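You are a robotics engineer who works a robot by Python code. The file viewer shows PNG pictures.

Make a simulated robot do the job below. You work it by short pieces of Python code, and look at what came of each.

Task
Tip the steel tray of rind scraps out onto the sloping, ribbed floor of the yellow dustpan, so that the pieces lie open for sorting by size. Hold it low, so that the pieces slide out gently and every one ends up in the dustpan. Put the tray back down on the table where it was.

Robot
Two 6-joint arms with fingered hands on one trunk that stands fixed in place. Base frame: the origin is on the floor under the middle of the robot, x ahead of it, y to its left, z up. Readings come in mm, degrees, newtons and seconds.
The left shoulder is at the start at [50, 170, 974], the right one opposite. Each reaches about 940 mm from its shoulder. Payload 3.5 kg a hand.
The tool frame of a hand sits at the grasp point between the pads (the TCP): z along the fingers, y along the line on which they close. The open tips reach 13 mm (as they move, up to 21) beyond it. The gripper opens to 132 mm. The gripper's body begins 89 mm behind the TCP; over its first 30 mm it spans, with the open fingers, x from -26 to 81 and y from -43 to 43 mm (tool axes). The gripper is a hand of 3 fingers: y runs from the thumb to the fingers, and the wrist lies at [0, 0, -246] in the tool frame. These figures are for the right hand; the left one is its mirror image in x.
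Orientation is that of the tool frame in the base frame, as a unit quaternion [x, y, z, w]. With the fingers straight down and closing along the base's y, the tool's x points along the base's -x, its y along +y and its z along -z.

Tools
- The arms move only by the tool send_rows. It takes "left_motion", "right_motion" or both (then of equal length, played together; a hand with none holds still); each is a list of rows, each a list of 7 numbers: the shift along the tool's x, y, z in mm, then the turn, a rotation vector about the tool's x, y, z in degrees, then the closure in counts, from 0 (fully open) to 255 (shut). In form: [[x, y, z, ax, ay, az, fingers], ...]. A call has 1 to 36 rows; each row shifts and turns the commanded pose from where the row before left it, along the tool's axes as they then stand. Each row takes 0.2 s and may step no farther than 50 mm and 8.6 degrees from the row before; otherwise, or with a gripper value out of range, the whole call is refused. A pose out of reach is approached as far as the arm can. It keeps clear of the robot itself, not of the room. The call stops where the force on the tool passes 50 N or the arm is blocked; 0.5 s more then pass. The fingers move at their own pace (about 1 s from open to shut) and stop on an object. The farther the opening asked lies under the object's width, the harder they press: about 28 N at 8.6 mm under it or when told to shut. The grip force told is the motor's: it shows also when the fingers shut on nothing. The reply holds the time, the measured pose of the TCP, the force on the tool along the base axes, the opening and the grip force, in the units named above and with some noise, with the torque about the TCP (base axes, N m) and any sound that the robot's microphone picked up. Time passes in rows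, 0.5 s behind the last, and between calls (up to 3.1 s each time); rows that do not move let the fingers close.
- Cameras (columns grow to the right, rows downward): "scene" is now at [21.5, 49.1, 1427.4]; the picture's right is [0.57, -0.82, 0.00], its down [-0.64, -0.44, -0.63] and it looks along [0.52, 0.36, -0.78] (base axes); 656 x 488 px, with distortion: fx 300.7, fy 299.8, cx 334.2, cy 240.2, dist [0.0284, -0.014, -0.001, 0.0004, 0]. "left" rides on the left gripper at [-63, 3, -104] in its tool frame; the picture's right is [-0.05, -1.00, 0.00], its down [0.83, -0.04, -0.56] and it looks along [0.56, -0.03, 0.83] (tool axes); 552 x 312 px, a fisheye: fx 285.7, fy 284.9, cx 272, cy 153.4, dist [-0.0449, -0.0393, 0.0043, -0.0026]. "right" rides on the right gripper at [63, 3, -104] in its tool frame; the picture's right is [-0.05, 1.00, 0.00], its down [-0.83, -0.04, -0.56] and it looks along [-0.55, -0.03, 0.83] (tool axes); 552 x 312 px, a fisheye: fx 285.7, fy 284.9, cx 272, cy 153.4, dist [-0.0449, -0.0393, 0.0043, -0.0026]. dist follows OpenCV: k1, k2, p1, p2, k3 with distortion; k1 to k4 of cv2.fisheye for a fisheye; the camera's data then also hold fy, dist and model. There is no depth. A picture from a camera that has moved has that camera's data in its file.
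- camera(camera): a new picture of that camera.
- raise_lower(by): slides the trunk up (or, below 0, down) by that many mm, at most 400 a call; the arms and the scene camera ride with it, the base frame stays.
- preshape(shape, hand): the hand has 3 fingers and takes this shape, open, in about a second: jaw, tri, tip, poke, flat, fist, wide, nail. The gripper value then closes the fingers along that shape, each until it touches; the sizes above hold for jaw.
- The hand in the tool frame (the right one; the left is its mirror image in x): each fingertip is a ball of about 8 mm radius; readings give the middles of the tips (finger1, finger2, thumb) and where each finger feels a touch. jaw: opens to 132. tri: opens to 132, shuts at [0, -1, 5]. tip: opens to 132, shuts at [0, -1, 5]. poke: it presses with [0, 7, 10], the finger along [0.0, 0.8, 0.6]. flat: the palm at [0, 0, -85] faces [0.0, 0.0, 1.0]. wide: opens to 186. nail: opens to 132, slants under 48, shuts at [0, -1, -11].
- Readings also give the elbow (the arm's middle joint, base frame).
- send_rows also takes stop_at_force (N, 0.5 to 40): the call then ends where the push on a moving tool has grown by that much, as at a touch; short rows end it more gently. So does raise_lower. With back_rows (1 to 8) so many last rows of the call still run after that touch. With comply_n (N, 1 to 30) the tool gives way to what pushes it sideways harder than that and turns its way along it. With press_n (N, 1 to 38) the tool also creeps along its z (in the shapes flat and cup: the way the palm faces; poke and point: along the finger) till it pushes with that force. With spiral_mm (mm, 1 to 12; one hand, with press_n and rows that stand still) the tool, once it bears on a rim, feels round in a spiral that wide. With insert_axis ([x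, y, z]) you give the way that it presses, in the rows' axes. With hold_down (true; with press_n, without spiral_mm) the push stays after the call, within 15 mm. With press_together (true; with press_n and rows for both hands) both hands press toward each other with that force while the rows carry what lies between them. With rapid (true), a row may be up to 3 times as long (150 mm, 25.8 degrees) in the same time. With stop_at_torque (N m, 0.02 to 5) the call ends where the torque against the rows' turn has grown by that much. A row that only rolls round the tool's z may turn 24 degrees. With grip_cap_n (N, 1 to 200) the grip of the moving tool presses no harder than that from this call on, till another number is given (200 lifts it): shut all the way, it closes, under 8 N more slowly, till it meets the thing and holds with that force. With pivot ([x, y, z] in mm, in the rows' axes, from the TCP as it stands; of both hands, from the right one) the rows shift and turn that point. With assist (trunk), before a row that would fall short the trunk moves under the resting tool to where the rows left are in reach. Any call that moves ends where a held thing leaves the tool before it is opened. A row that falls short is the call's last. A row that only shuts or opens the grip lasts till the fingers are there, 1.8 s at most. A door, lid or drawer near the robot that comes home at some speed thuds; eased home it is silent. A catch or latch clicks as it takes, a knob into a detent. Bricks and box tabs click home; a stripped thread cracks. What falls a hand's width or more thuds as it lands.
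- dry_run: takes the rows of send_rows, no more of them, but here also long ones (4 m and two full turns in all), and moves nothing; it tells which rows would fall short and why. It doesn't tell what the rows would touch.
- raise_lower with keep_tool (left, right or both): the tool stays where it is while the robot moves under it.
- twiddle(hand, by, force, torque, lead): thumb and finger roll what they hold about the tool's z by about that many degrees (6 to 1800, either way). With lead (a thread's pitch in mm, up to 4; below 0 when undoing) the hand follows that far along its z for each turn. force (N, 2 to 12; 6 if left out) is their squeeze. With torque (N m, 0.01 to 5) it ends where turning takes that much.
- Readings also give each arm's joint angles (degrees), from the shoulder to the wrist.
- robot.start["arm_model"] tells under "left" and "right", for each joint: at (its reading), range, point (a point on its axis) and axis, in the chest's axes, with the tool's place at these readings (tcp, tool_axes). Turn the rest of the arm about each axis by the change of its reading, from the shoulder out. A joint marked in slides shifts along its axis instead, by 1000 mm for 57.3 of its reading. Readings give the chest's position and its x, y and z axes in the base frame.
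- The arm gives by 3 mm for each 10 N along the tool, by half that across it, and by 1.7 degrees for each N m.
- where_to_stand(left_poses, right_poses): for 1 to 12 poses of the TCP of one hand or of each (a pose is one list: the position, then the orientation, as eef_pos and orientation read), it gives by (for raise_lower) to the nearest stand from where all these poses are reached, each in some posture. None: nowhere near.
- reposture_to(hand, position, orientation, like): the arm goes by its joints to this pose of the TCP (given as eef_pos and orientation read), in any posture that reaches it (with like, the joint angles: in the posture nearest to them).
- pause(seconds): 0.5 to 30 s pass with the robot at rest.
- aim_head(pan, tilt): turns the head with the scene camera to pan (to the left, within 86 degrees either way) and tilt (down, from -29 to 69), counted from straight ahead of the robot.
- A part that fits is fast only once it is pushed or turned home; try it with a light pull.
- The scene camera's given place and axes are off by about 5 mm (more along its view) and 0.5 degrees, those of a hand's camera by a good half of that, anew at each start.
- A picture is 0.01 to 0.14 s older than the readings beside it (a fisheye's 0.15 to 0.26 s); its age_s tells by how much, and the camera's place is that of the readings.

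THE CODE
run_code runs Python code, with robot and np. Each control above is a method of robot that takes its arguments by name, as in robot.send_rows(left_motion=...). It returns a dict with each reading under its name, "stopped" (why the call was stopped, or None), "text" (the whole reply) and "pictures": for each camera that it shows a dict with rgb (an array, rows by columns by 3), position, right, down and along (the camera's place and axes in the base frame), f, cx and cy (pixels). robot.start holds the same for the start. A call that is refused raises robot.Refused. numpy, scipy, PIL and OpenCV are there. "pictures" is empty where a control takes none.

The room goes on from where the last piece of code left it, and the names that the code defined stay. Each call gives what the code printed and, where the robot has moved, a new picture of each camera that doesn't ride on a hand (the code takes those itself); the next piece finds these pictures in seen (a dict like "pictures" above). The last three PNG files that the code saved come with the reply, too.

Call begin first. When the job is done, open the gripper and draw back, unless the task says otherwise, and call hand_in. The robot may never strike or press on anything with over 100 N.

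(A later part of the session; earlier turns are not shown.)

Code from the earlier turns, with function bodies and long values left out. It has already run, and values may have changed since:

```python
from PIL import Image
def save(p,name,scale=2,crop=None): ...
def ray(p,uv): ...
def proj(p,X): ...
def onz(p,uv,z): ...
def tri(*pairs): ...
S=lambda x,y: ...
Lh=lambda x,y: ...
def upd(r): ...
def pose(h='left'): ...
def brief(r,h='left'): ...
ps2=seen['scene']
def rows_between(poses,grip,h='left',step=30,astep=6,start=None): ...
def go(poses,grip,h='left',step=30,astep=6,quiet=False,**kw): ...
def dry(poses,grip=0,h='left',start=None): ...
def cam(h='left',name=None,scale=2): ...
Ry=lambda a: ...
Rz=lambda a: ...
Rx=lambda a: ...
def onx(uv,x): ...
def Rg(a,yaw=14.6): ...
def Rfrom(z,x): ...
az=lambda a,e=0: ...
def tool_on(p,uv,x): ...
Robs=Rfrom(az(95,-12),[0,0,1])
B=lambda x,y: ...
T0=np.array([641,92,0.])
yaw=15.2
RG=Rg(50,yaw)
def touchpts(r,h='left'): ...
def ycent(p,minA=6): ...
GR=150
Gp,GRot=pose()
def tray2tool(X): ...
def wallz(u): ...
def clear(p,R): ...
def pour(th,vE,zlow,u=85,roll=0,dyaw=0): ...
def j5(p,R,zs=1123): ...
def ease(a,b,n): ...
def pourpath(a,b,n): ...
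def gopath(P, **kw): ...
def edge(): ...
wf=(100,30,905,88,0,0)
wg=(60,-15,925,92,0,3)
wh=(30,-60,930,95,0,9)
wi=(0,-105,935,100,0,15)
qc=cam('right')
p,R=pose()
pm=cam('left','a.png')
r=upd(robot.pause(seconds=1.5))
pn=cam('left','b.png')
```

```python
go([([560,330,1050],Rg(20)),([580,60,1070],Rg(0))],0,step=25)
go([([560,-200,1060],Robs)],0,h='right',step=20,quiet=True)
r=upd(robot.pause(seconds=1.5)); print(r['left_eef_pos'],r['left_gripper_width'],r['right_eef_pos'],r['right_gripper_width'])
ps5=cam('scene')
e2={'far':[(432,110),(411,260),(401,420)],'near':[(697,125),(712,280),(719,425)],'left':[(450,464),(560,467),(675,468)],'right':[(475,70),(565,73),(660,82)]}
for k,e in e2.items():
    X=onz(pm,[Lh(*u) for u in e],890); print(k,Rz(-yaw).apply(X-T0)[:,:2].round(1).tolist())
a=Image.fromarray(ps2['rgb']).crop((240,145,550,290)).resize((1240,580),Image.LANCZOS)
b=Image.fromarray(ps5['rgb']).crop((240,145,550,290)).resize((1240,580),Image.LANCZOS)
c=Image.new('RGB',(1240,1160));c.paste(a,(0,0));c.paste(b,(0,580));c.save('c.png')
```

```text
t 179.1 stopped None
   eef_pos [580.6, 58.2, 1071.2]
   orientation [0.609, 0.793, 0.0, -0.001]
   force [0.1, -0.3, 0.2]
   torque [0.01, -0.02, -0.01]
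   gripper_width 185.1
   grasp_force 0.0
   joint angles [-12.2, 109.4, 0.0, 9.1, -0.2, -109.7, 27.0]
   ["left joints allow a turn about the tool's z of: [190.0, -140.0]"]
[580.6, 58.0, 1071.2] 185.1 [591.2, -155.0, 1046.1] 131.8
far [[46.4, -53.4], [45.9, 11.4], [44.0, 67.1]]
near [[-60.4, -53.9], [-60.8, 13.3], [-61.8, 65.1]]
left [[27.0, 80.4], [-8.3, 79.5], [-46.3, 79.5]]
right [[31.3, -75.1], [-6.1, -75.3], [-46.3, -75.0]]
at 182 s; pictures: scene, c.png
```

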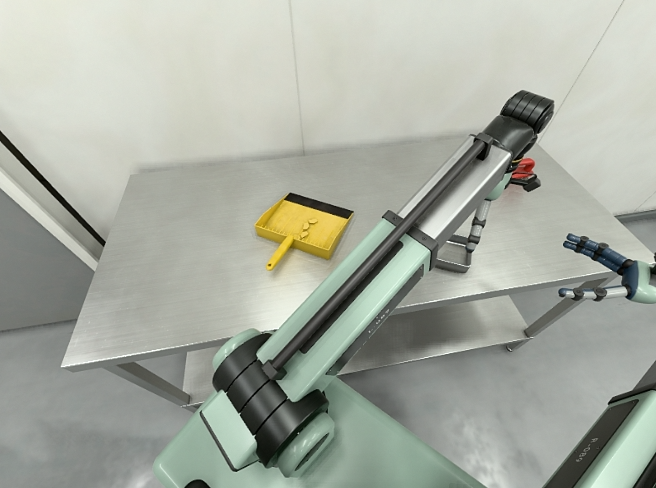

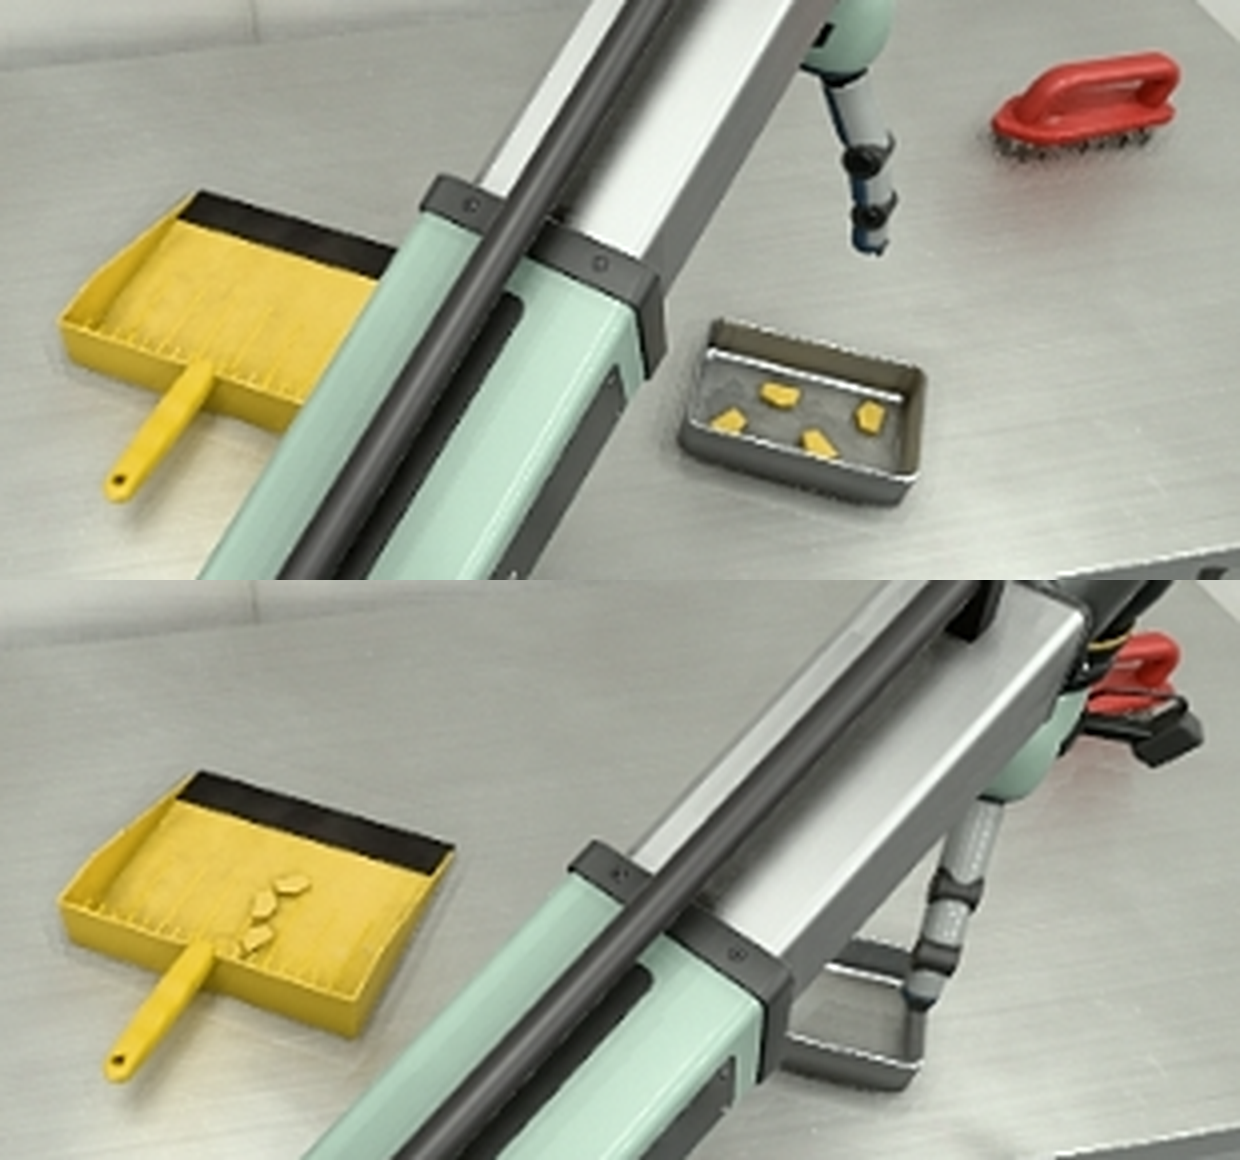

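Request:
hand_in()

```text
Handed in.
```

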